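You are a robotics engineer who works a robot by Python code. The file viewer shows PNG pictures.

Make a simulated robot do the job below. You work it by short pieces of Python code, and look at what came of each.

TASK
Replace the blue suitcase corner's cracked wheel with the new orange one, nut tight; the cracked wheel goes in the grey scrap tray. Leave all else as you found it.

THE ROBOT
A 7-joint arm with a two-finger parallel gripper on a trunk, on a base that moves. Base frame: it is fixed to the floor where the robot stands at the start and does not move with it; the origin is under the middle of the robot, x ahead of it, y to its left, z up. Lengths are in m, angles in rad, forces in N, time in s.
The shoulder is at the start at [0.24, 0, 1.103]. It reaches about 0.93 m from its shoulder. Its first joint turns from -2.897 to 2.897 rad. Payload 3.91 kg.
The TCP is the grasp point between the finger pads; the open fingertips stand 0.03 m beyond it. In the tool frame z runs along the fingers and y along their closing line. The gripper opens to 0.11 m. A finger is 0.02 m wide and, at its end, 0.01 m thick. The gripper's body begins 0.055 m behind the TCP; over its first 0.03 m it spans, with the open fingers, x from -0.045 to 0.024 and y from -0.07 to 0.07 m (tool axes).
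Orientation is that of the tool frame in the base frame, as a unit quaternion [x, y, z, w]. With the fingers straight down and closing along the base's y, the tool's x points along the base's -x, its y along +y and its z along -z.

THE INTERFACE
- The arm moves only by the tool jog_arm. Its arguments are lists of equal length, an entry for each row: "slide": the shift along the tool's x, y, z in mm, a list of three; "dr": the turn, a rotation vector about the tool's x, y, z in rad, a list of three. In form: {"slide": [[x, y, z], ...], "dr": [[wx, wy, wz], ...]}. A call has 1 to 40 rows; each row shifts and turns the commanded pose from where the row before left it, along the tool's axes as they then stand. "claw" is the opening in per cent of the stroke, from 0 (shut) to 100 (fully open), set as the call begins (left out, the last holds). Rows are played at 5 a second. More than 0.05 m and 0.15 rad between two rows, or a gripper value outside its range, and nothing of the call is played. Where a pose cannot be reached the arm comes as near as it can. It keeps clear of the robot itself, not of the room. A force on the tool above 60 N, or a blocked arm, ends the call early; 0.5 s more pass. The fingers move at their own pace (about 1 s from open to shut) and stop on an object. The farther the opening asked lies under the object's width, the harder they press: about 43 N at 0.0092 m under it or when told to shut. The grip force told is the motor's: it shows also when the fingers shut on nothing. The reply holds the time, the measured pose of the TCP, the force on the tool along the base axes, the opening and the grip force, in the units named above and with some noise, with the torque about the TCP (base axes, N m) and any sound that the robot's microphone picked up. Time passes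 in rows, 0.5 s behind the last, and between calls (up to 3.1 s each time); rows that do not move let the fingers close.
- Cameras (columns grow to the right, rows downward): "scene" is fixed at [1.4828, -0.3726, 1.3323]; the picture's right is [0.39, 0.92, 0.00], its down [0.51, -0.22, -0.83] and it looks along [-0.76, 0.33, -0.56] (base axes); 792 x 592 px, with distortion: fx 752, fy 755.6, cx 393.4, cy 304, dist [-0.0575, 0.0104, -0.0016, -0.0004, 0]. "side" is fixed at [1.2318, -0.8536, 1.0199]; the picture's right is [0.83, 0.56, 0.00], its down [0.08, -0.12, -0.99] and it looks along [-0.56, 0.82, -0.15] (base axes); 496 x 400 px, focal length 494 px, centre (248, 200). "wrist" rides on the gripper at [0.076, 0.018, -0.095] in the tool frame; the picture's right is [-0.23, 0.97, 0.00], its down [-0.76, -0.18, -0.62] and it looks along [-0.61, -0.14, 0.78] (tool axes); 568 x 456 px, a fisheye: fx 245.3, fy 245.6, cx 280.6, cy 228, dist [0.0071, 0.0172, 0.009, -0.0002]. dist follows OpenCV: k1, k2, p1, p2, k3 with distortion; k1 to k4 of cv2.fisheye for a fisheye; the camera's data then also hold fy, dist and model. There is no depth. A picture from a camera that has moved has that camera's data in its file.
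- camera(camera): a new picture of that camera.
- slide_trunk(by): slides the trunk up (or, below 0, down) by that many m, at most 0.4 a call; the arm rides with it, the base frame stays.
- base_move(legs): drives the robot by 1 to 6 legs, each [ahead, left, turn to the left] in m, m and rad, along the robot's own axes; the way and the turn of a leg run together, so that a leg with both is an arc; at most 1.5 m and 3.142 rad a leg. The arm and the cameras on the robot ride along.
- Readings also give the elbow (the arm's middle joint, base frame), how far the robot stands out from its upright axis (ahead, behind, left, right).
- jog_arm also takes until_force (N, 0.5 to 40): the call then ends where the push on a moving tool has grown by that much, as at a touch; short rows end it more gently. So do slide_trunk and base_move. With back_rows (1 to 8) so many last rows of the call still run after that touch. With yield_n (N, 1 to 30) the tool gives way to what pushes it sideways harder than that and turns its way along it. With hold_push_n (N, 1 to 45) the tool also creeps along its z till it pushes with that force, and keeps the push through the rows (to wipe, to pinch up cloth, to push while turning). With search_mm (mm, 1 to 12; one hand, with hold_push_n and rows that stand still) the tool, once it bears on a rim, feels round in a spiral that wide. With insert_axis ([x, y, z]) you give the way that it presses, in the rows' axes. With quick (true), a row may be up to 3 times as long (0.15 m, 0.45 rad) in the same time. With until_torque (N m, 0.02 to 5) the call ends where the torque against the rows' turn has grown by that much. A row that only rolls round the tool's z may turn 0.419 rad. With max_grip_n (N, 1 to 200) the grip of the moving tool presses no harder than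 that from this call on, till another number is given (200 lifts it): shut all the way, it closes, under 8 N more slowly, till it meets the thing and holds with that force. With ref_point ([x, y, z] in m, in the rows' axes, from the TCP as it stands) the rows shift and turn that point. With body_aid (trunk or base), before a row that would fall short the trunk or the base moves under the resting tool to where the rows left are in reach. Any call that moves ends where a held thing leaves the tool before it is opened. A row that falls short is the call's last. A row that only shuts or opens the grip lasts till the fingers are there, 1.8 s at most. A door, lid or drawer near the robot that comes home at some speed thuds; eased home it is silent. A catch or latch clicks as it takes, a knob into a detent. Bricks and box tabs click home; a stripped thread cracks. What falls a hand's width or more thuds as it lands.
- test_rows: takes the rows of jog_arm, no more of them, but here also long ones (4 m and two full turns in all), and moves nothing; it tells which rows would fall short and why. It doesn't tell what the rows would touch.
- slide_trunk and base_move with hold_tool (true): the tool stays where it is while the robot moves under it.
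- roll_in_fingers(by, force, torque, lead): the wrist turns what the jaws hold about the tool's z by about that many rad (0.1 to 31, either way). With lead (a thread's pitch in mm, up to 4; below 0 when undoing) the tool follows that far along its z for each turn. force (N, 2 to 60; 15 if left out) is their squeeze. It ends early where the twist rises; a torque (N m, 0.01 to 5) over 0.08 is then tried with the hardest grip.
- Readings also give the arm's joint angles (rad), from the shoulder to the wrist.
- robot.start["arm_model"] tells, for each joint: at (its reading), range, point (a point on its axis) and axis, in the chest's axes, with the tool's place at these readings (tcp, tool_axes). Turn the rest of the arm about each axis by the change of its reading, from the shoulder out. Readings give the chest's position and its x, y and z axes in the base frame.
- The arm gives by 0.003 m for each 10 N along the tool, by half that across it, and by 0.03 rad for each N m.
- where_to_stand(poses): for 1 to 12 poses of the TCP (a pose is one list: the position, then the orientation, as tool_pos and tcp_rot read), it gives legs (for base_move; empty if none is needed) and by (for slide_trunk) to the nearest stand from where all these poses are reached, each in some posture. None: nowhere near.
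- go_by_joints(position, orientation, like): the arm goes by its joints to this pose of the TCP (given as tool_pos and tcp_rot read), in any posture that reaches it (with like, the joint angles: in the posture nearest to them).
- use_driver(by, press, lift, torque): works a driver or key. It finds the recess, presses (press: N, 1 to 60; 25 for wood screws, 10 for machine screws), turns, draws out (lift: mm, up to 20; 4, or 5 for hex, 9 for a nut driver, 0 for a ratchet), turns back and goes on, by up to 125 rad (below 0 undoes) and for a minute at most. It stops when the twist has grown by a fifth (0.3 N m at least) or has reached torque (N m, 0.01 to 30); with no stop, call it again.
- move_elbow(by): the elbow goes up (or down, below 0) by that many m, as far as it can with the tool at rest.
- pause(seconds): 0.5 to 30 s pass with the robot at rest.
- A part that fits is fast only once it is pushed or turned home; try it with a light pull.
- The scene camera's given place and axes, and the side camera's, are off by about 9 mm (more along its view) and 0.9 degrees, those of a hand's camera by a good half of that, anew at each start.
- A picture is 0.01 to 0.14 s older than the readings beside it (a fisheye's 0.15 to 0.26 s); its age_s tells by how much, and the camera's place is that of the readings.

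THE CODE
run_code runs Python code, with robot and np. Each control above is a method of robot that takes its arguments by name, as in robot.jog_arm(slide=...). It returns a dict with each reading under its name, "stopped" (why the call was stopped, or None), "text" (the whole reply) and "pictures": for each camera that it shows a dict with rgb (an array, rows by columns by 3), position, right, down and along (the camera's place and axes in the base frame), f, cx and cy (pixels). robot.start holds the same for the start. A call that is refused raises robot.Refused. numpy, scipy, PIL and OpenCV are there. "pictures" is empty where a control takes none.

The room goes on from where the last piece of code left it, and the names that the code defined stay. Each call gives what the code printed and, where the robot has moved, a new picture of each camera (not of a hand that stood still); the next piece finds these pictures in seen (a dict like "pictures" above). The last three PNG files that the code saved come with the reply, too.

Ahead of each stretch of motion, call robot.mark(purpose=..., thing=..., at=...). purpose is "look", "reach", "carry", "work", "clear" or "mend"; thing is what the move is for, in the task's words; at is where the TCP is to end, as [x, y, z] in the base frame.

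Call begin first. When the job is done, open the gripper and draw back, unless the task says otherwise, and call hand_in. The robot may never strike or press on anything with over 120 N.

Request:
begin()

```text
The code runs in /workdir/runs/start0.
clock: 0.0
tool_pos: [0.4724, -0.3461, 0.969]
tcp_rot: [-0.001, 1.0, 0.0, 0.0]
ft_force: [0.1, 0.9, 0.5]
wrist_torque: [0.03, -0.02, 0.02]
finger_gap: 0.1101
finger_force: 0.1
joint angles: [2.009, 1.531, -1.353, 2.089, 1.646, -1.78, 0.084]
elbow: [0.1178, -0.3444, 1.094]
trunk travel left (down, up): [-0.618, 0.065]
robot x, y, heading: [0.0029, 0.0016, -0.002]
stands out: [0.517, 0.34, 0.34, 0.416]
chest position: [0.1403, -0.0001, 1.1028]
chest axes: [[1.0, 0.0, 0.0], [0.0, 1.0, 0.0], [0.0, 0.0, 1.0]]
at 0 s; pictures: scene, wrist, side
```

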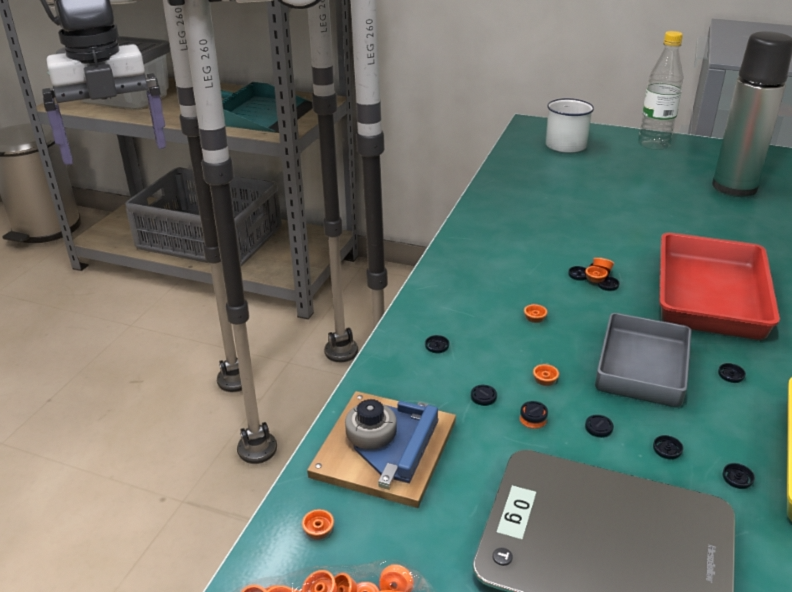

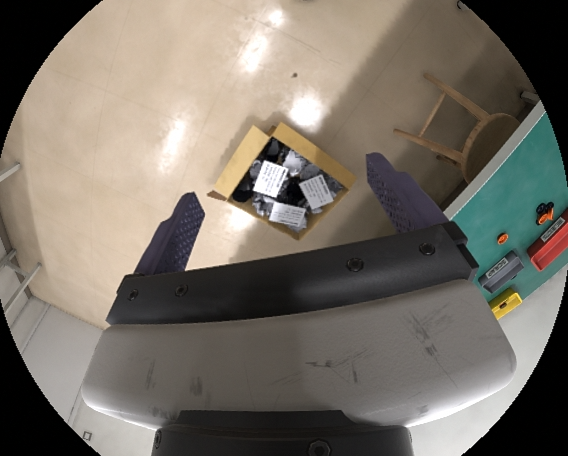

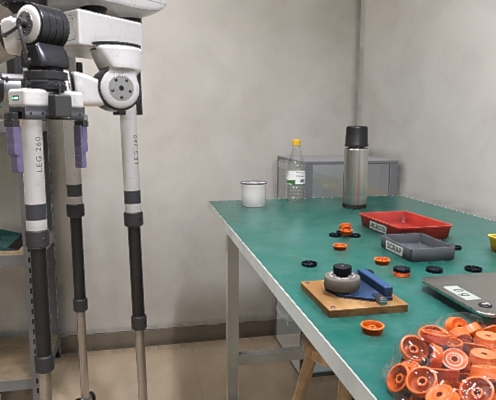

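```python
from PIL import Image
import cv2
print(robot.start.keys())
print(robot.start['text'])
print(robot.start['arm_model'])
P=robot.start['pictures']
for k,v in P.items():
    print(k,{a:b for a,b in v.items() if a!='rgb'})
def crop(img,box,s,name):
    im=Image.fromarray(np.asarray(img).astype(np.uint8)).crop(box)
    im=im.resize((int(im.width*s),int(im.height*s)),Image.BICUBIC); im.save(name)
crop(P['scene']['rgb'],(290,370,480,560),5,'a.png')
crop(P['side']['rgb'],(285,240,435,350),7,'b.png')
crop(P['scene']['rgb'],(400,220,792,520),3,'c.png')
```

```text
dict_keys(['stopped', 'text', 'clock', 'tool_pos', 'tcp_rot', 'ft_force', 'wrist_torque', 'finger_gap', 'finger_force', 'joint angles', 'elbow', 'trunk travel left (down, up)', 'robot x, y, heading', 'stands out', 'chest position', 'chest axes', 'pictures', 'arm_model'])
clock: 0.0
tool_pos: [0.4724, -0.3461, 0.969]
tcp_rot: [-0.001, 1.0, 0.0, 0.0]
ft_force: [0.1, 0.9, 0.5]
wrist_torque: [0.03, -0.02, 0.02]
finger_gap: 0.1101
finger_force: 0.1
joint angles: [2.009, 1.531, -1.353, 2.089, 1.646, -1.78, 0.084]
elbow: [0.1178, -0.3444, 1.094]
trunk travel left (down, up): [-0.618, 0.065]
robot x, y, heading: [0.0029, 0.0016, -0.002]
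stands out: [0.517, 0.34, 0.34, 0.416]
chest position: [0.1403, -0.0001, 1.1028]
chest axes: [[1.0, 0.0, 0.0], [0.0, 1.0, 0.0], [0.0, 0.0, 1.0]]
{'at': [2.00818, 1.53135, -1.35228, 2.08916, 1.6455, -1.78006, 0.08447], 'range': [[-2.86234, 2.86234], [-1.15192, 2.16421], [-2.56563, 2.56563], [0.03491, 2.56563], [-2.86234, 2.86234], [-2.00713, 2.00713], [-3.00197, 3.00197]], 'point': [[0.1, 0.0, 0.1], [0.1, 0.0, 0.0], [0.0543, -0.0978, -0.0043], [-0.0213, -0.3407, -0.0066], [0.0934, -0.3663, 0.0199], [0.332, -0.3461, 0.0708], [0.332, -0.3461, 0.0008]], 'axis': [[0.0, 0.0, -1.0], [-0.9059, 0.4236, 0.0], [-0.4233, -0.9051, -0.0395], [-0.2127, 0.0569, 0.9754], [0.9747, 0.0825, 0.2078], [0.0843, -0.9964, -0.0001], [0.0001, 0.0001, -1.0]], 'slides': [False, False, False, False, False, False, False], 'tcp': [0.332, -0.3461, -0.1342], 'tool_axes': [[-1.0, -0.0001, -0.0001], [-0.0001, 1.0, 0.0001], [0.0001, 0.0001, -1.0]]}
scene {'position': array([ 1.4828, -0.3726,  1.3323]), 'right': array([0.3917, 0.9201, 0.    ]), 'down': array([ 0.5131, -0.2185, -0.8301]), 'along': array([-0.7637,  0.3252, -0.5577]), 'f': 752.0, 'cx': 393.4, 'cy': 304.0, 'fy': 755.6, 'dist': array([-0.0575,  0.0104, -0.0016, -0.0004,  0.    ]), 'model': 'radial', 'age_s': 0.072}
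wrist {'position': array([ 0.3975, -0.3288,  1.0634]), 'right': array([ 0.2264,  0.9741, -0.001 ]), 'down': array([ 0.7615, -0.1763,  0.6238]), 'along': array([ 0.6074, -0.1419, -0.7816]), 'f': 245.3, 'cx': 280.6, 'cy': 228.0, 'fy': 245.6, 'dist': array([ 0.0071,  0.0172,  0.009 , -0.0002]), 'model': 'fisheye', 'age_s': 0.203}
side {'position': array([ 1.2318, -0.8536,  1.0199]), 'right': array([0.8274, 0.5616, 0.    ]), 'down': array([ 0.0835, -0.123 , -0.9889]), 'along': array([-0.5554,  0.8182, -0.1487]), 'f': 494.5, 'cx': 248.0, 'cy': 200.0, 'age_s': 0.081}
at 0 s; pictures: a.png, b.png, c.png
```

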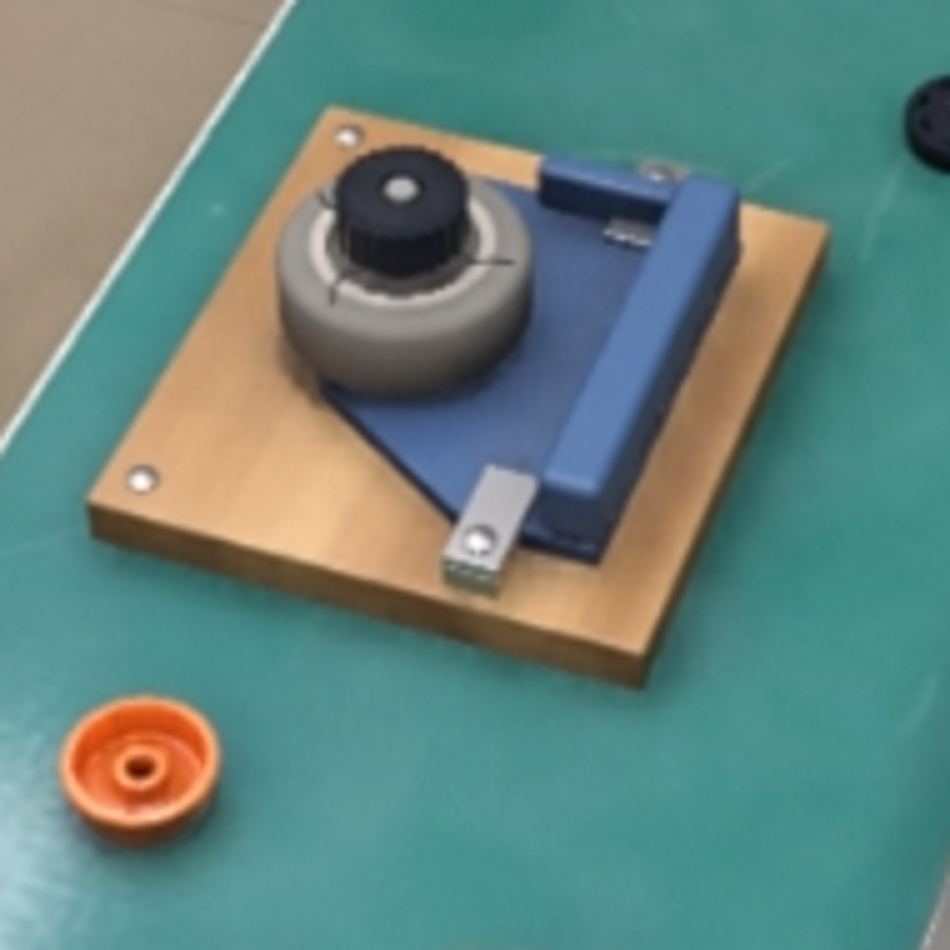

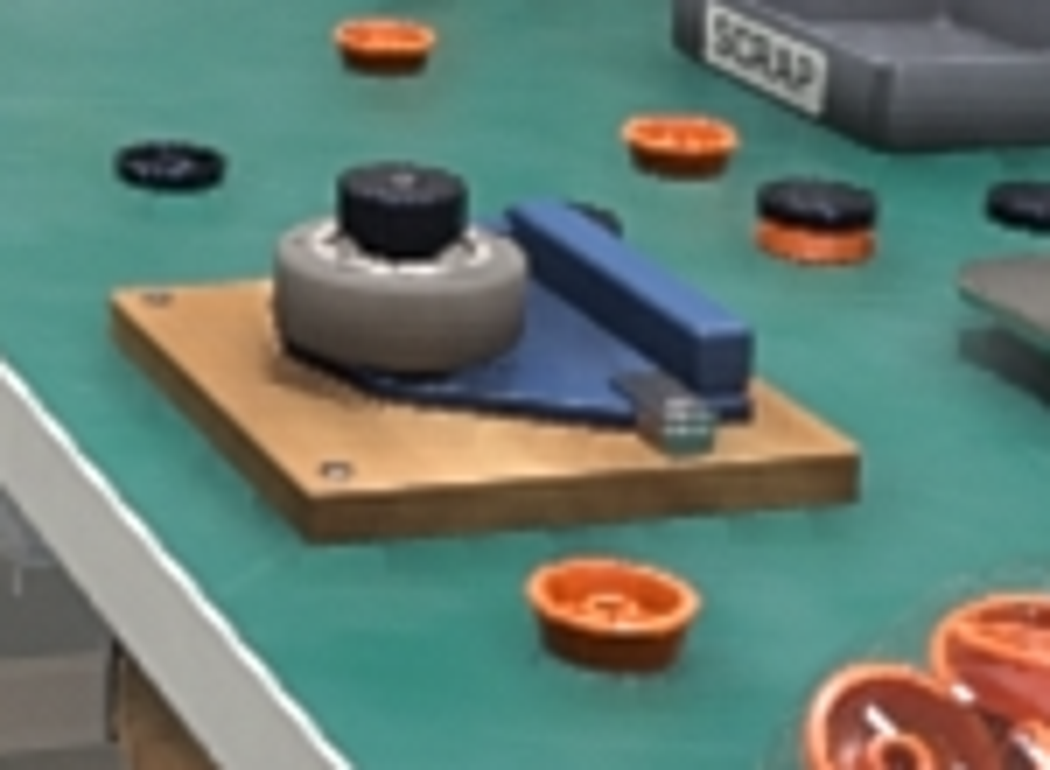

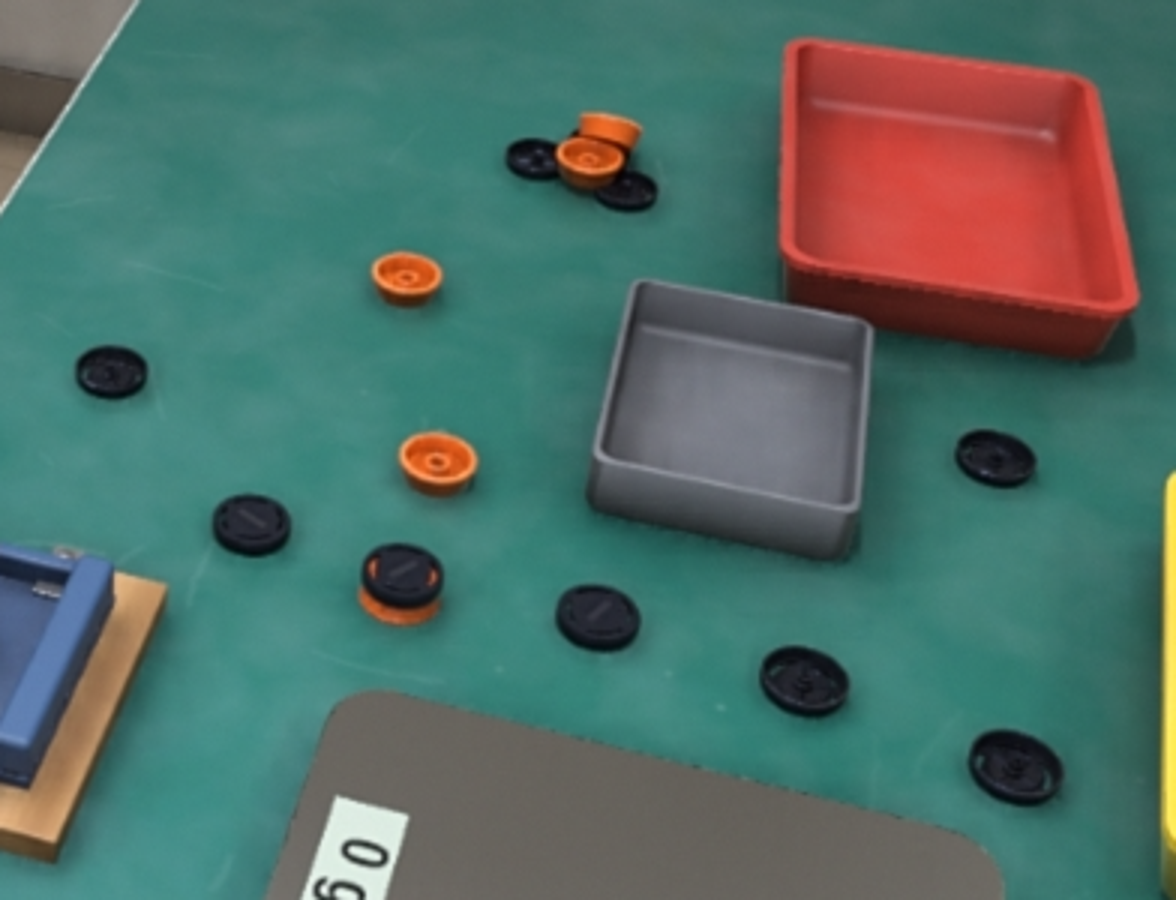

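```python
crop(P['side']['rgb'],(200,110,496,400),4,'a.png')
crop(P['wrist']['rgb'],(430,90,568,340),5,'b.png')
crop(P['scene']['rgb'],(0,0,792,592),1.8,'c.png')
```

```text
at 0 s; pictures: a.png, b.png, c.png
```

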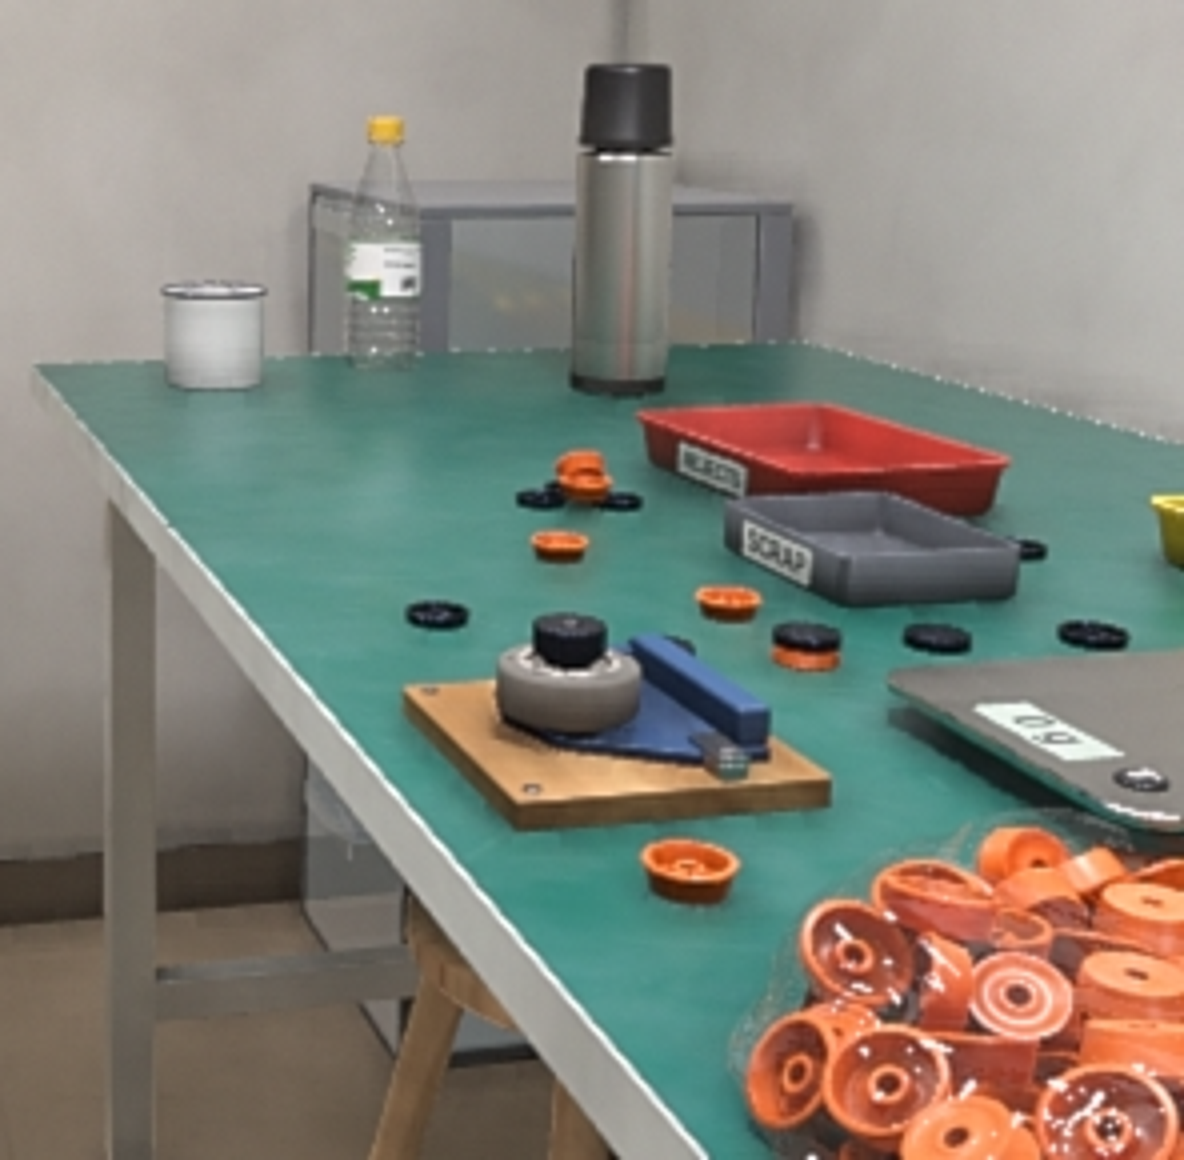

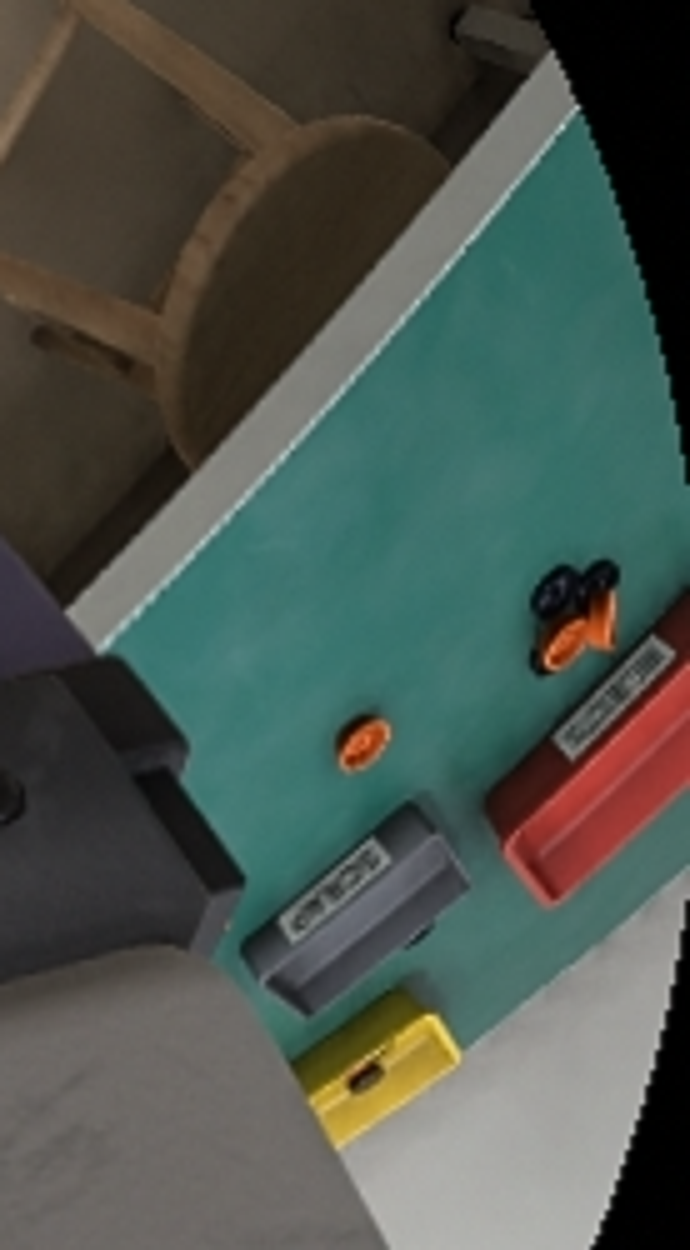

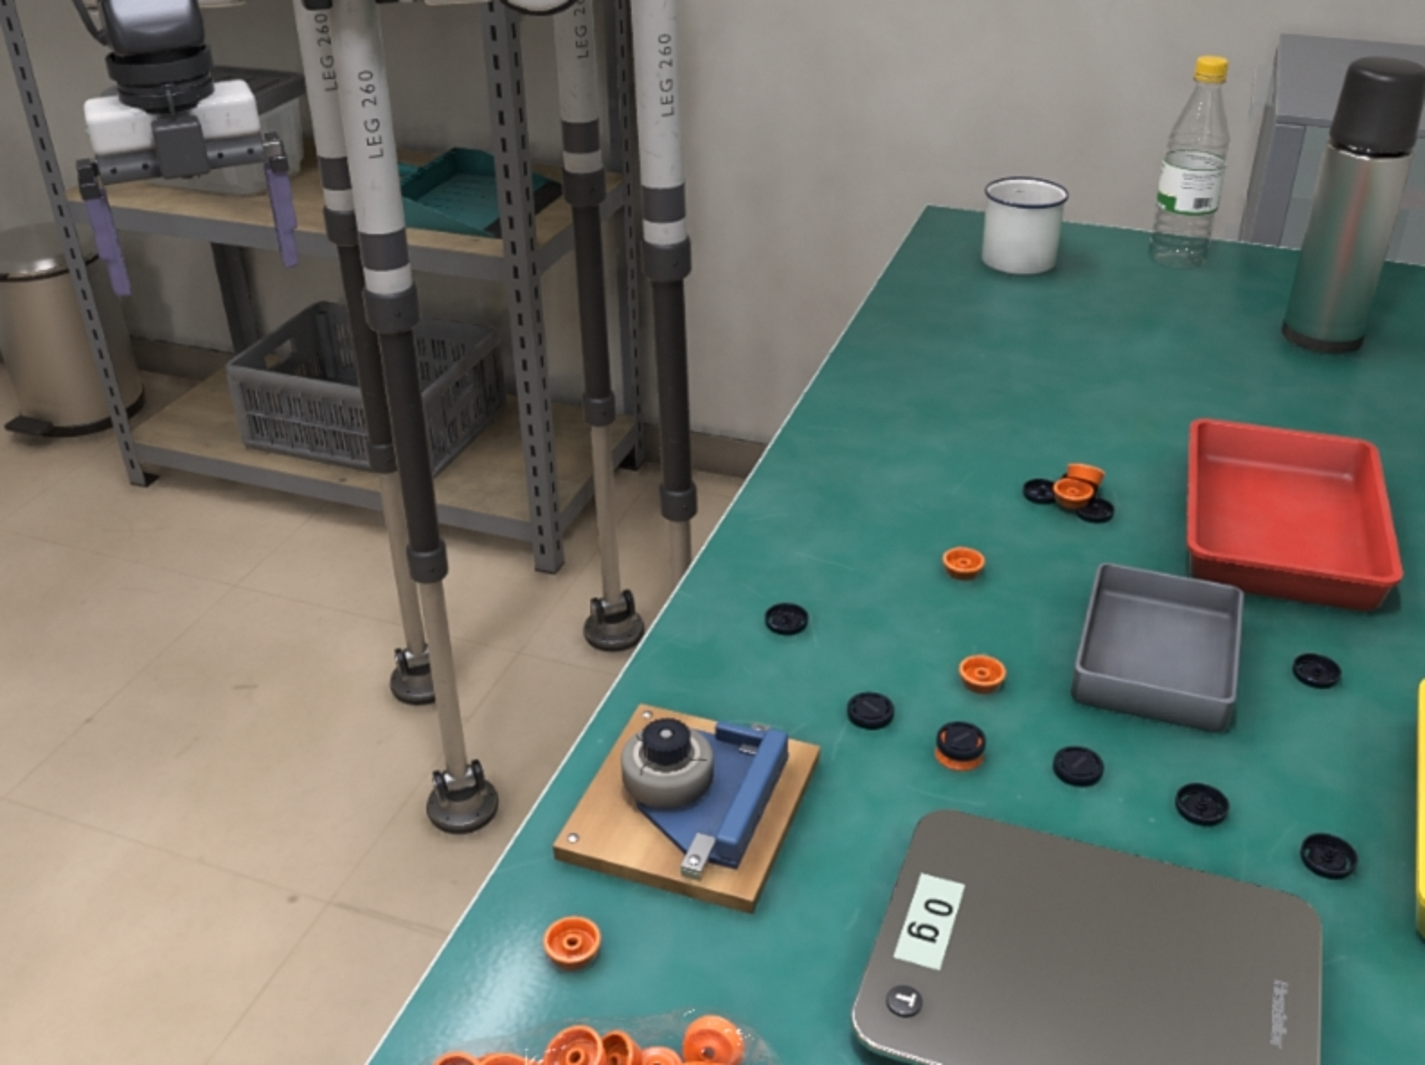

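```python
from scipy.spatial.transform import Rotation as R
from scipy.optimize import least_squares
np.set_printoptions(precision=4,suppress=True)
def Kof(c): return np.array([[c['f'],0,c['cx']],[0,c.get('fy',c['f']),c['cy']],[0,0,1.]])
def Rof(c): return np.stack([c['right'],c['down'],c['along']],1)
def ray(c,uv):
    p=np.array(uv,float).reshape(1,1,2);K=Kof(c)
    if c.get('model')=='fisheye':
        x=(uv[0]-c['cx'])/c['f'];y=(uv[1]-c['cy'])/c['fy'];td=np.hypot(x,y);t=td;k=c['dist']
        for i in range(30):
            g=t*(1+k[0]*t**2+k[1]*t**4+k[2]*t**6+k[3]*t**8)-td
            t-=g/(1+3*k[0]*t**2+5*k[1]*t**4+7*k[2]*t**6+9*k[3]*t**8)
        d=np.array([np.sin(t)*x/max(td,1e-9),np.sin(t)*y/max(td,1e-9),np.cos(t)])
    else:
        q=cv2.undistortPoints(p,K,np.array(c.get('dist',np.zeros(5)),float)).ravel(); d=np.array([q[0],q[1],1.])
    d=Rof(c)@d; return np.array(c['position'],float),d/np.linalg.norm(d)
def proj(c,X):
    X=np.atleast_2d(X); q=(X-c['position'])@Rof(c)
    if c.get('model')=='fisheye':
        r=np.hypot(q[:,0],q[:,1]);t=np.arctan2(r,q[:,2]);k=c['dist']
        td=t*(1+k[0]*t**2+k[1]*t**4+k[2]*t**6+k[3]*t**8)
        o=np.stack([c['f']*td*q[:,0]/r+c['cx'],c['fy']*td*q[:,1]/r+c['cy']],1)
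    else:
        o=cv2.projectPoints(q.reshape(-1,1,3),np.zeros(3),np.zeros(3),Kof(c),np.array(c.get('dist',np.zeros(5)),float))[0].reshape(-1,2)
    return o if len(o)>1 else o[0]
def tri(*obs):
    A=np.zeros((3,3));b=np.zeros(3);rs=[ray(c,uv) for c,uv in obs]
    for o,d in rs:
        M=np.eye(3)-np.outer(d,d);A+=M;b+=M@o
    X=np.linalg.solve(A,b)
    return X,[round(float(np.linalg.norm(np.cross(X-o,d))),4) for o,d in rs]
def onz(c,uv,z):
    o,d=ray(c,uv);return o+d*(z-o[2])/d[2]
S,D,W=P['scene'],P['side'],P['wrist']
a=lambda x,y:(290+x/5-.5,370+y/5-.5); b=lambda x,y:(285+x/7-.5,240+y/7-.5)
for n,p,q in [('nut top',a(401,187),b(404,179)),('screw1',a(142,479),b(336,469)),('screw2',a(348,135),b(158,297)),('corner',a(88,497),b(308,497)),('corner2',a(646,657),b(860,452)),('corner2b',a(643,688),b(858,499)),('cap',a(141,766),b(610,605))]:
    print(n,*tri((S,p),(D,q)))
c=lambda x,y:(400+x/3-.5,220+y/3-.5); d=lambda x,y:(200+x/4-.5,110+y/4-.5); w=lambda x,y:(430+x/5-.5,90+y/5-.5)
print('cap far',*tri((S,c(407,275)),(D,d(560,541)),(W,w(365,745))))
print('tray',*tri((S,c(596,455)),(D,d(840,558))))
print('tray',*tri((S,c(858,510)),(D,d(1019,545))))
print('tray',*tri((S,c(636,282)),(D,d(726,497))))
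print('tray',*tri((S,c(872,322)),(D,d(888,492))))
print('table corner',*tri((S,(515,114)),(D,d(36,366))))
crop(W['rgb'],(480,280,535,330),16,'b.png')
```

```text
nut top [ 0.9374 -0.166   0.8107] [0.0025, 0.0025]
screw1 [ 0.9524 -0.2301  0.767 ] [0.0017, 0.0017]
screw2 [ 0.8719 -0.1539  0.7686] [0.0023, 0.0023]
corner [ 0.9512 -0.2414  0.7647] [0.002, 0.002]
corner2 [ 1.0351 -0.1543  0.7651] [0.0024, 0.0024]
corner2b [ 1.0348 -0.1545  0.7552] [0.0029, 0.0029]
cap [ 1.0183 -0.2526  0.7615] [0.0018, 0.0018]
cap far [0.7986 0.1249 0.7566] [0.0085, 0.0106, 0.0152]
tray [0.9588 0.1093 0.783 ] [0.0048, 0.0048]
tray [1.0272 0.1785 0.785 ] [0.005, 0.005]
tray [0.8733 0.1904 0.7879] [0.0042, 0.0042]
tray [0.9394 0.2622 0.7876] [0.0065, 0.0065]
table corner [0.1537 0.4808 0.7661] [0.0081, 0.0081]
at 0 s; pictures: b.png
```

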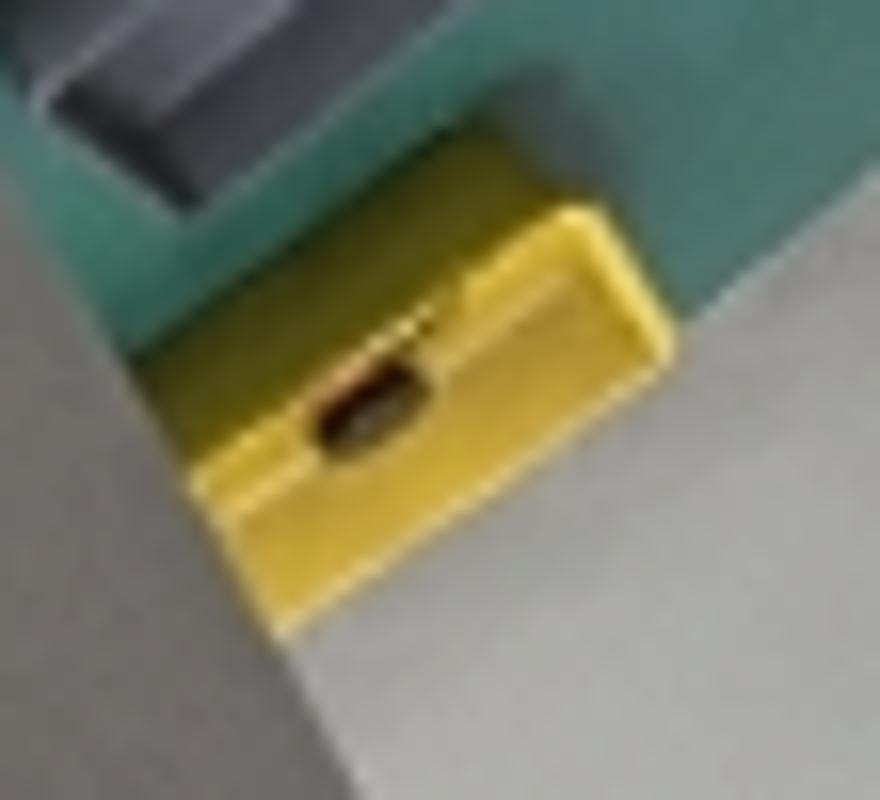

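```python
def avg(cam,n=6):
    L=[robot.camera(camera=cam)['pictures'][cam] for i in range(n)]
    c=dict(L[-1]); c['rgb']=np.mean([l['rgb'].astype(float) for l in L],0); return c
S=avg('scene');D=avg('side');W=avg('wrist')
crop(S['rgb'],(0,0,400,330),3.5,'a.png')
crop(W['rgb'],(0,0,568,456),2.5,'b.png')
crop(D['rgb'],(360,260,496,400),8,'c.png')
```

```text
at 0 s; pictures: a.png, b.png, c.png
```

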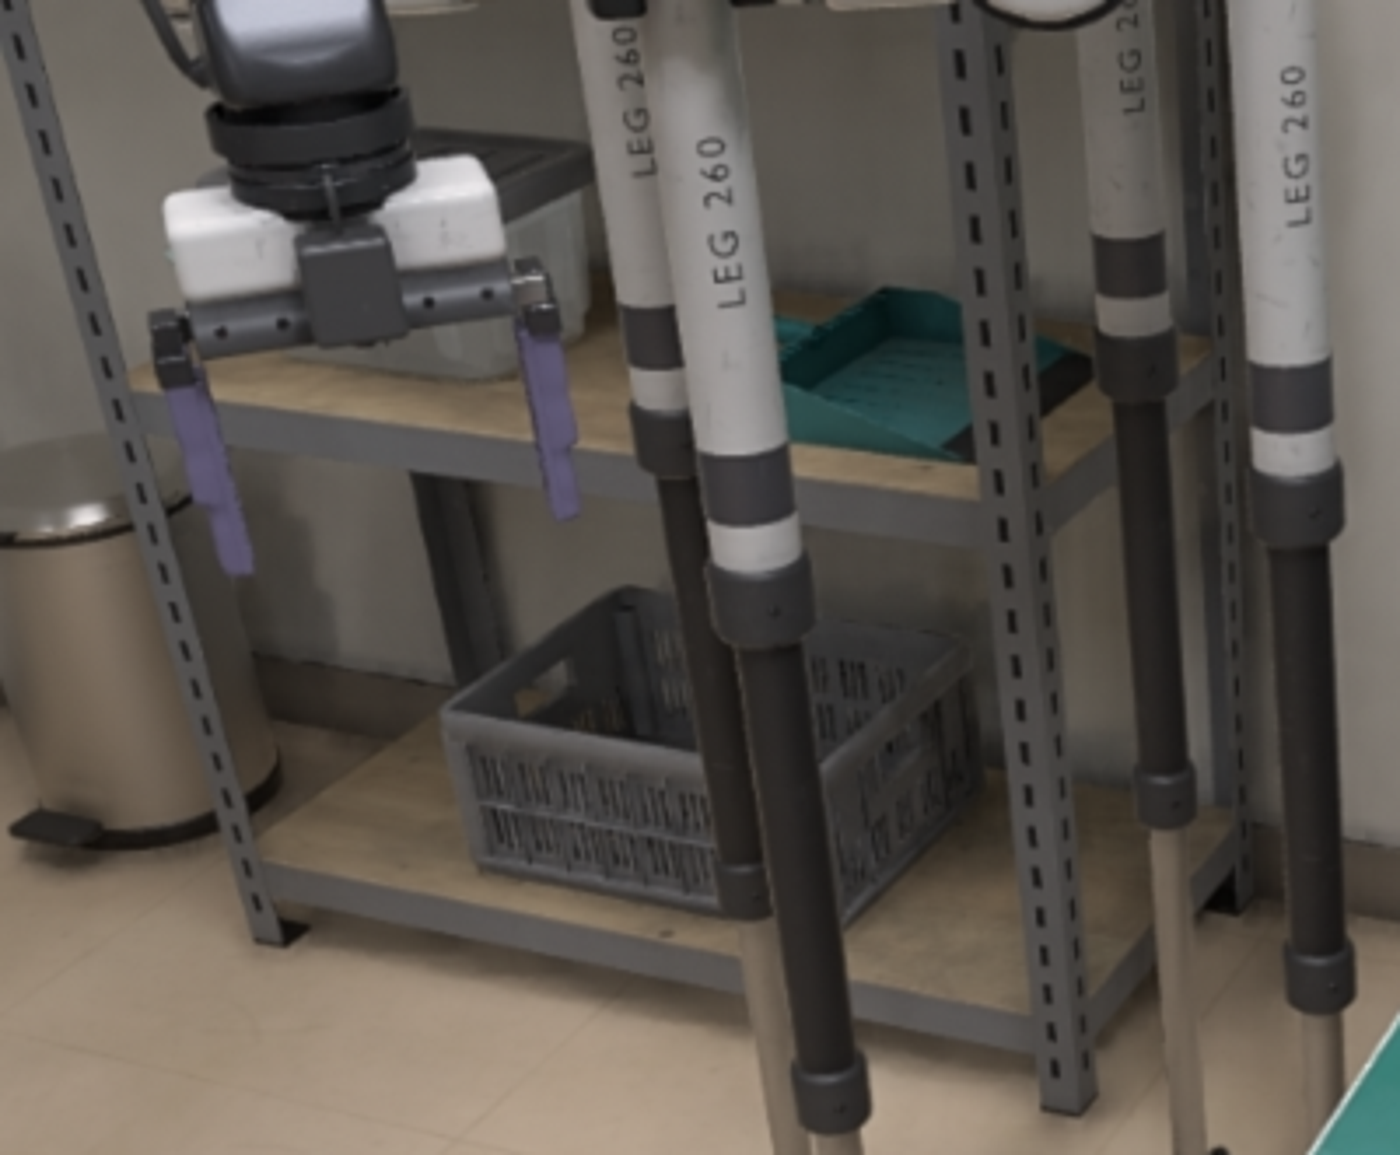

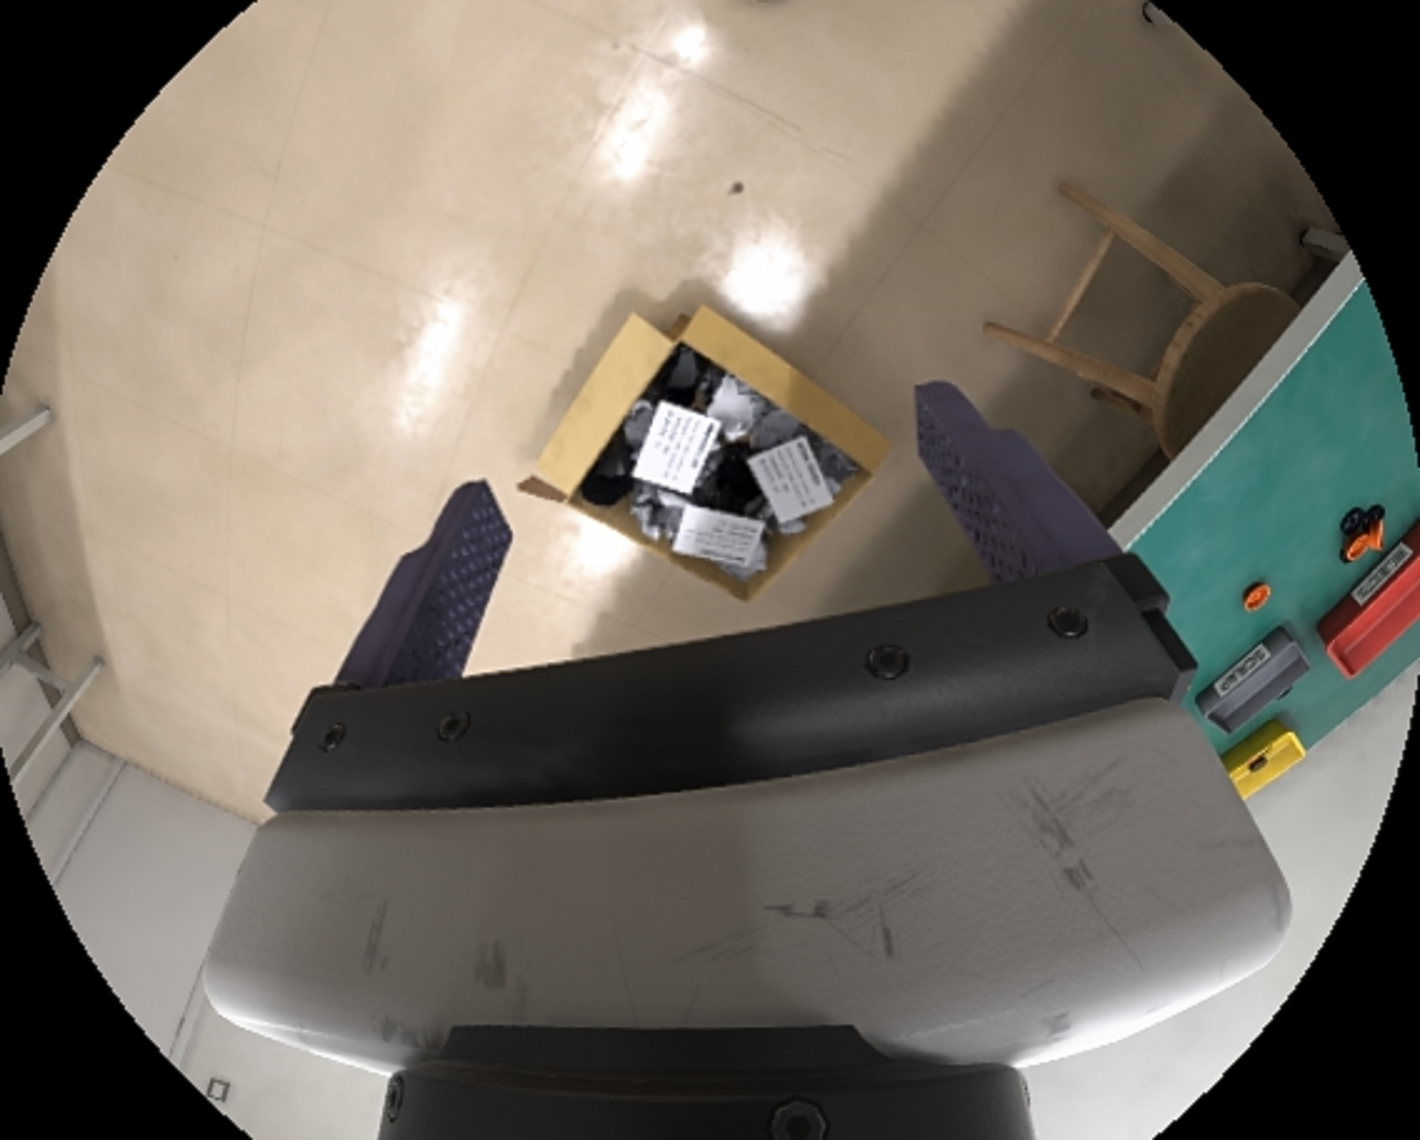

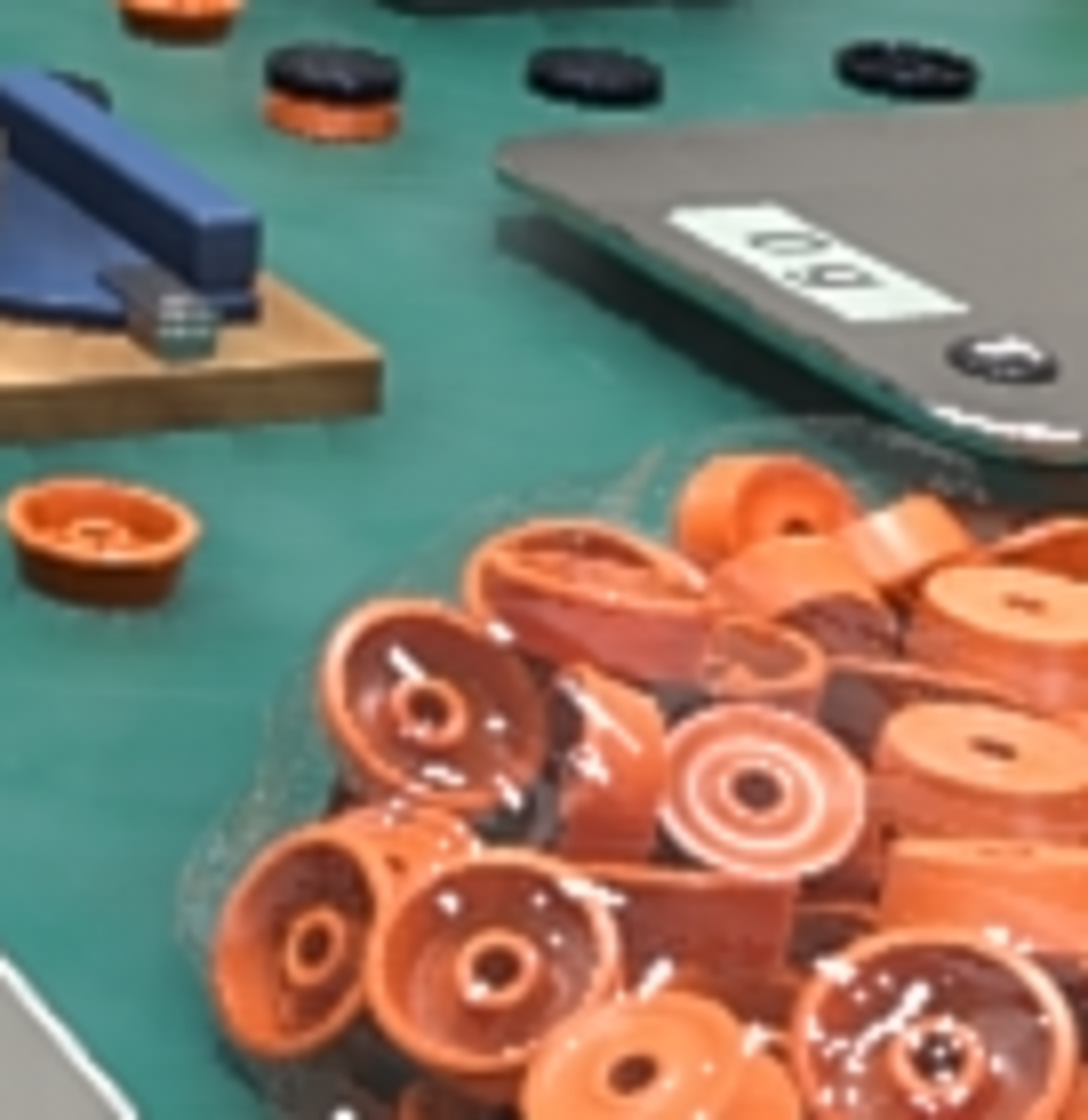

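```python
ZT=0.753
e1=onz(S,(515,114),ZT);e2=onz(S,(205,590),ZT);print(e1,e2)
U=(e2-e1)/np.linalg.norm(e2-e1);V=np.array([-U[1],U[0],0]);print(U,V,e1@V,np.degrees(np.arctan2(V[1],V[0])))
uv=lambda p:np.array([p@U,p@V])
for n,p in [('flap1',(635,312)),('flap2',(700,305)),('flap3',(893,445)),('flap4',(530,465)),('c1',(675,343)),('c2',(748,600))]:
    for z in (0.15,0.3):
        X=onz(W,(p[0]/2.5,p[1]/2.5),z);print(n,X,uv(X))
for n,p in [('stool1',(987,328)),('stool2',(1063,188)),('tleg',(1148,12)),('foot',(765,0))]:
    X=onz(W,(p[0]/2.5,p[1]/2.5),0);print(n,X,uv(X))
for n,p in [('f1',(257,450)),('f2',(232,381)),('f3',(341,350))]:
    X=onz(S,p,0.01);print(n,X,uv(X))
for n,p in [('y1',(517,293)),('y2',(522,301)),('y3',(492,310)),('y4',(497,319)),('thing',(503,305.5))]:
    X=onz(W,p,0.79);print(n,X,uv(X))
print(uv(np.array([.937,-.166,0])),uv(np.array([.95,.185,0])))
for p in [(0,591),(791,591),(791,380),(791,200),(400,591)]:
    X=onz(S,p,ZT);print(p,X,uv(X))
def Q(yaw): return (R.from_euler('z',yaw)*R.from_quat([0,1,0,0])).as_quat()
for yaw in (0,0.4,0.8):
    print(robot.where_to_stand(poses=[[.937,-.166,.80,*Q(yaw)],[.937,-.166,.95,*Q(yaw)],[.95,.185,.79,*Q(yaw)]])['text'])
```

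```text
[0.1025 0.509  0.753 ] [ 1.0424 -0.3673  0.753 ]
[ 0.7314 -0.6819  0.    ] [0.6819 0.7314 0.    ] 0.442147253964561 47.005218513851794
flap1 [ 0.6044 -0.4799  0.15  ] [0.7694 0.0611]
flap1 [ 0.5704 -0.4551  0.3   ] [0.7276 0.0561]
flap2 [ 0.6171 -0.383   0.15  ] [0.7126 0.1407]
flap2 [ 0.5811 -0.3741  0.3   ] [0.6801 0.1226]
flap3 [ 0.9157 -0.1148  0.15  ] [0.7481 0.5404]
flap3 [ 0.8306 -0.15    0.3   ] [0.7098 0.4567]
flap4 [ 0.8142 -0.7313  0.15  ] [1.0942 0.0203]
flap4 [ 0.7457 -0.6652  0.3   ] [0.999 0.022]
c1 [ 0.6674 -0.4339  0.15  ] [0.784  0.1377]
c1 [ 0.6231 -0.4166  0.3   ] [0.7398 0.1201]
c2 [ 1.2024 -0.4218  0.15  ] [1.1671 0.5115]
c2 [ 1.0702 -0.4065  0.3   ] [1.06   0.4325]
stool1 [0.7839 0.125  0.    ] [0.4881 0.626 ]
stool2 [0.5309 0.292  0.    ] [0.1892 0.5757]
tleg [0.216  0.4904 0.    ] [-0.1765  0.506 ]
foot [ 0.1694 -0.178   0.    ] [ 0.2452 -0.0147]
f1 [ 0.1302 -0.1608  0.01  ] [ 0.2049 -0.0289]
f2 [-0.1541 -0.1572  0.01  ] [-0.0055 -0.22  ]
f3 [-0.1688  0.1659  0.01  ] [-0.2366  0.0063]
y1 [1.0142 0.2585 0.79  ] [0.5655 0.8807]
y2 [1.0914 0.3307 0.79  ] [0.5727 0.9862]
y3 [1.0725 0.1844 0.79  ] [0.6587 0.8662]
y4 [1.1684 0.2572 0.79  ] [0.6792 0.9849]
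thing [1.0686 0.2291 0.79  ] [0.6253 0.8962]
[0.7985 0.5176] [0.5687 0.7831]
(0, 591) [ 0.9744 -0.5389  0.753 ] [1.0802 0.2703]
(791, 591) [1.2523 0.113  0.753 ] [0.8389 0.9367]
(791, 380) [1.0322 0.3461 0.753 ] [0.519 0.957]
(791, 200) [0.664  0.7424 0.753 ] [-0.0206  0.9958]
(400, 591) [ 1.1104 -0.2076  0.753 ] [0.9537 0.6053]
legs: [[0.225, 0.0, 0.0]]
by: 0.0
legs: [[0.225, 0.0, 0.0]]
by: 0.0
legs: [[0.225, 0.0, 0.0]]
by: 0.0
at 0 s; pictures: scene, wrist, side
```

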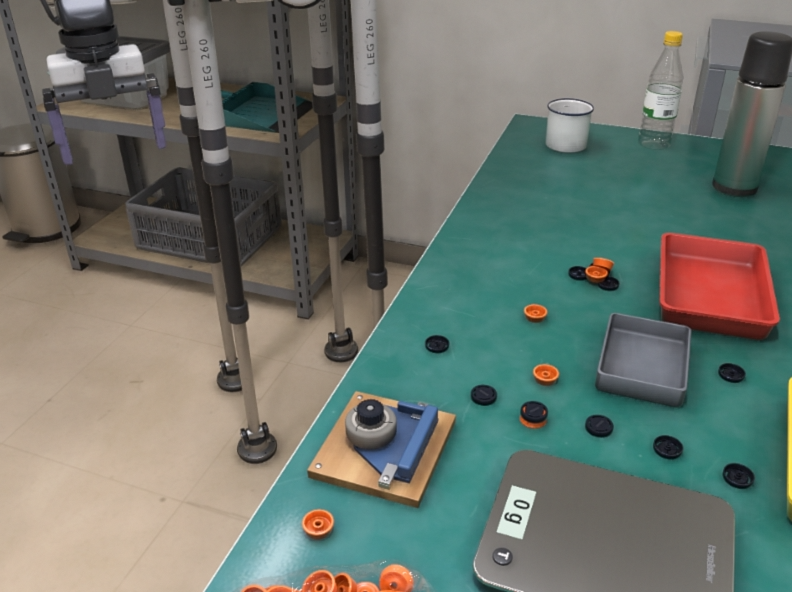

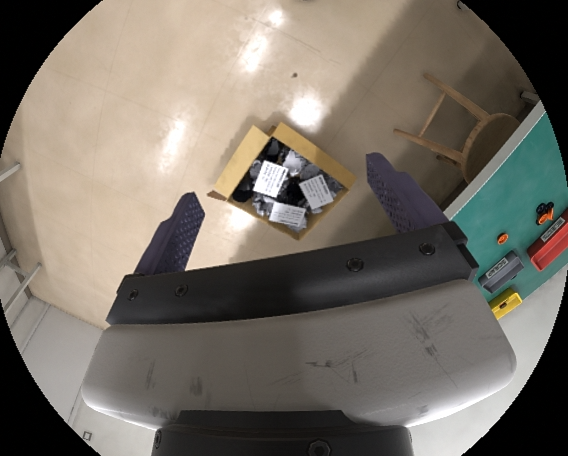

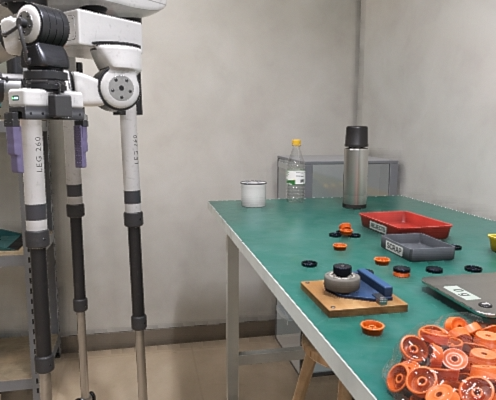

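```python
robot.mark(purpose="reach",thing="nut of the suitcase corner",at=[0.846,-0.251,0.969])
r=robot.base_move(legs=[[0.233,-0.203,0.45]]);print(r['text'])
```

```text
clock: 2.5
tool_pos: [0.8459, -0.2489, 0.9674]
tcp_rot: [-0.224, 0.975, 0.0, -0.001]
ft_force: [-0.1, -0.3, -0.4]
wrist_torque: [-0.05, 0.03, -0.02]
finger_gap: 0.1101
finger_force: 0.1
joint angles: [2.009, 1.531, -1.353, 2.089, 1.646, -1.78, 0.084]
elbow: [0.5272, -0.3965, 1.0954]
trunk travel left (down, up): [-0.618, 0.065]
robot x, y, heading: [0.2706, -0.1434, 0.453]
stands out: [0.517, 0.34, 0.34, 0.416]
chest position: [0.3966, -0.0832, 1.1028]
chest axes: [[0.8993, 0.4374, -0.0002], [-0.4374, 0.8993, 0.0002], [0.0003, 0.0, 1.0]]
at 2 s; pictures: scene, wrist, side
```

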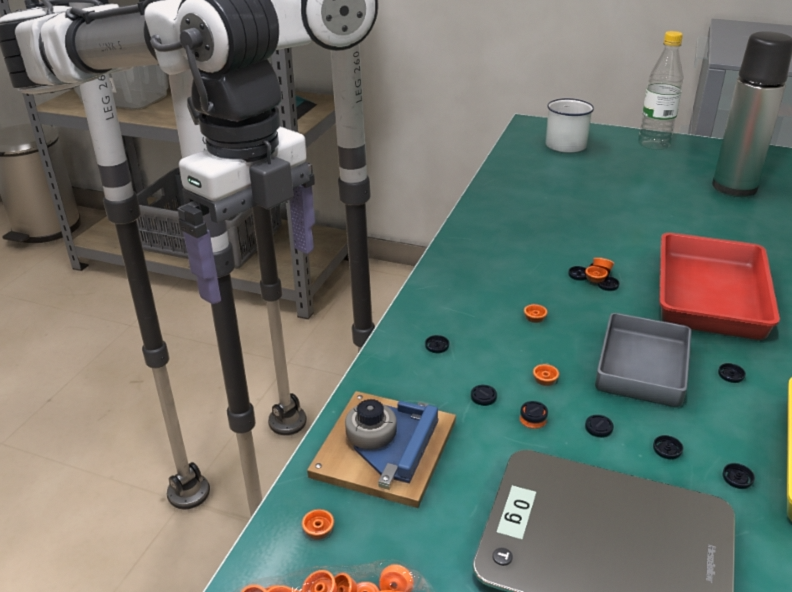

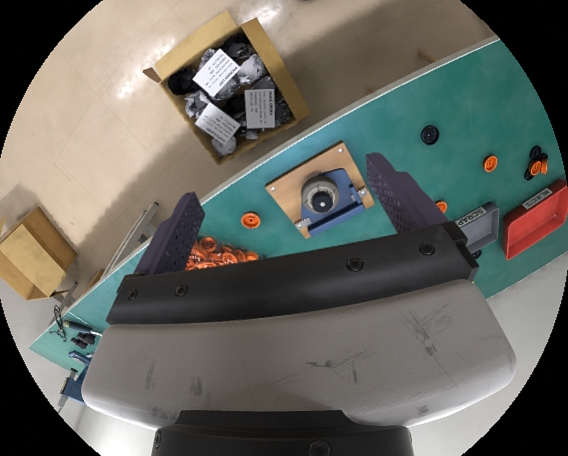

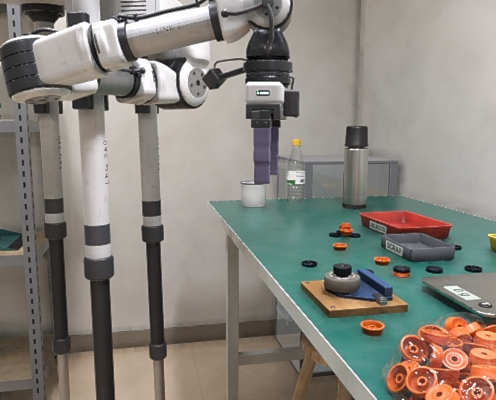

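```python
W0=W; r0=robot.start
W1=avg('wrist'); r1=r; S1=avg('scene'); D1=avg('side')
crop(W1['rgb'],(250,130,390,250),8,'a.png')
crop(W1['rgb'],(0,180,270,420),5,'b.png')
crop(W1['rgb'],(400,100,568,280),6,'c.png')
```

```text
at 2 s; pictures: a.png, b.png, c.png
```

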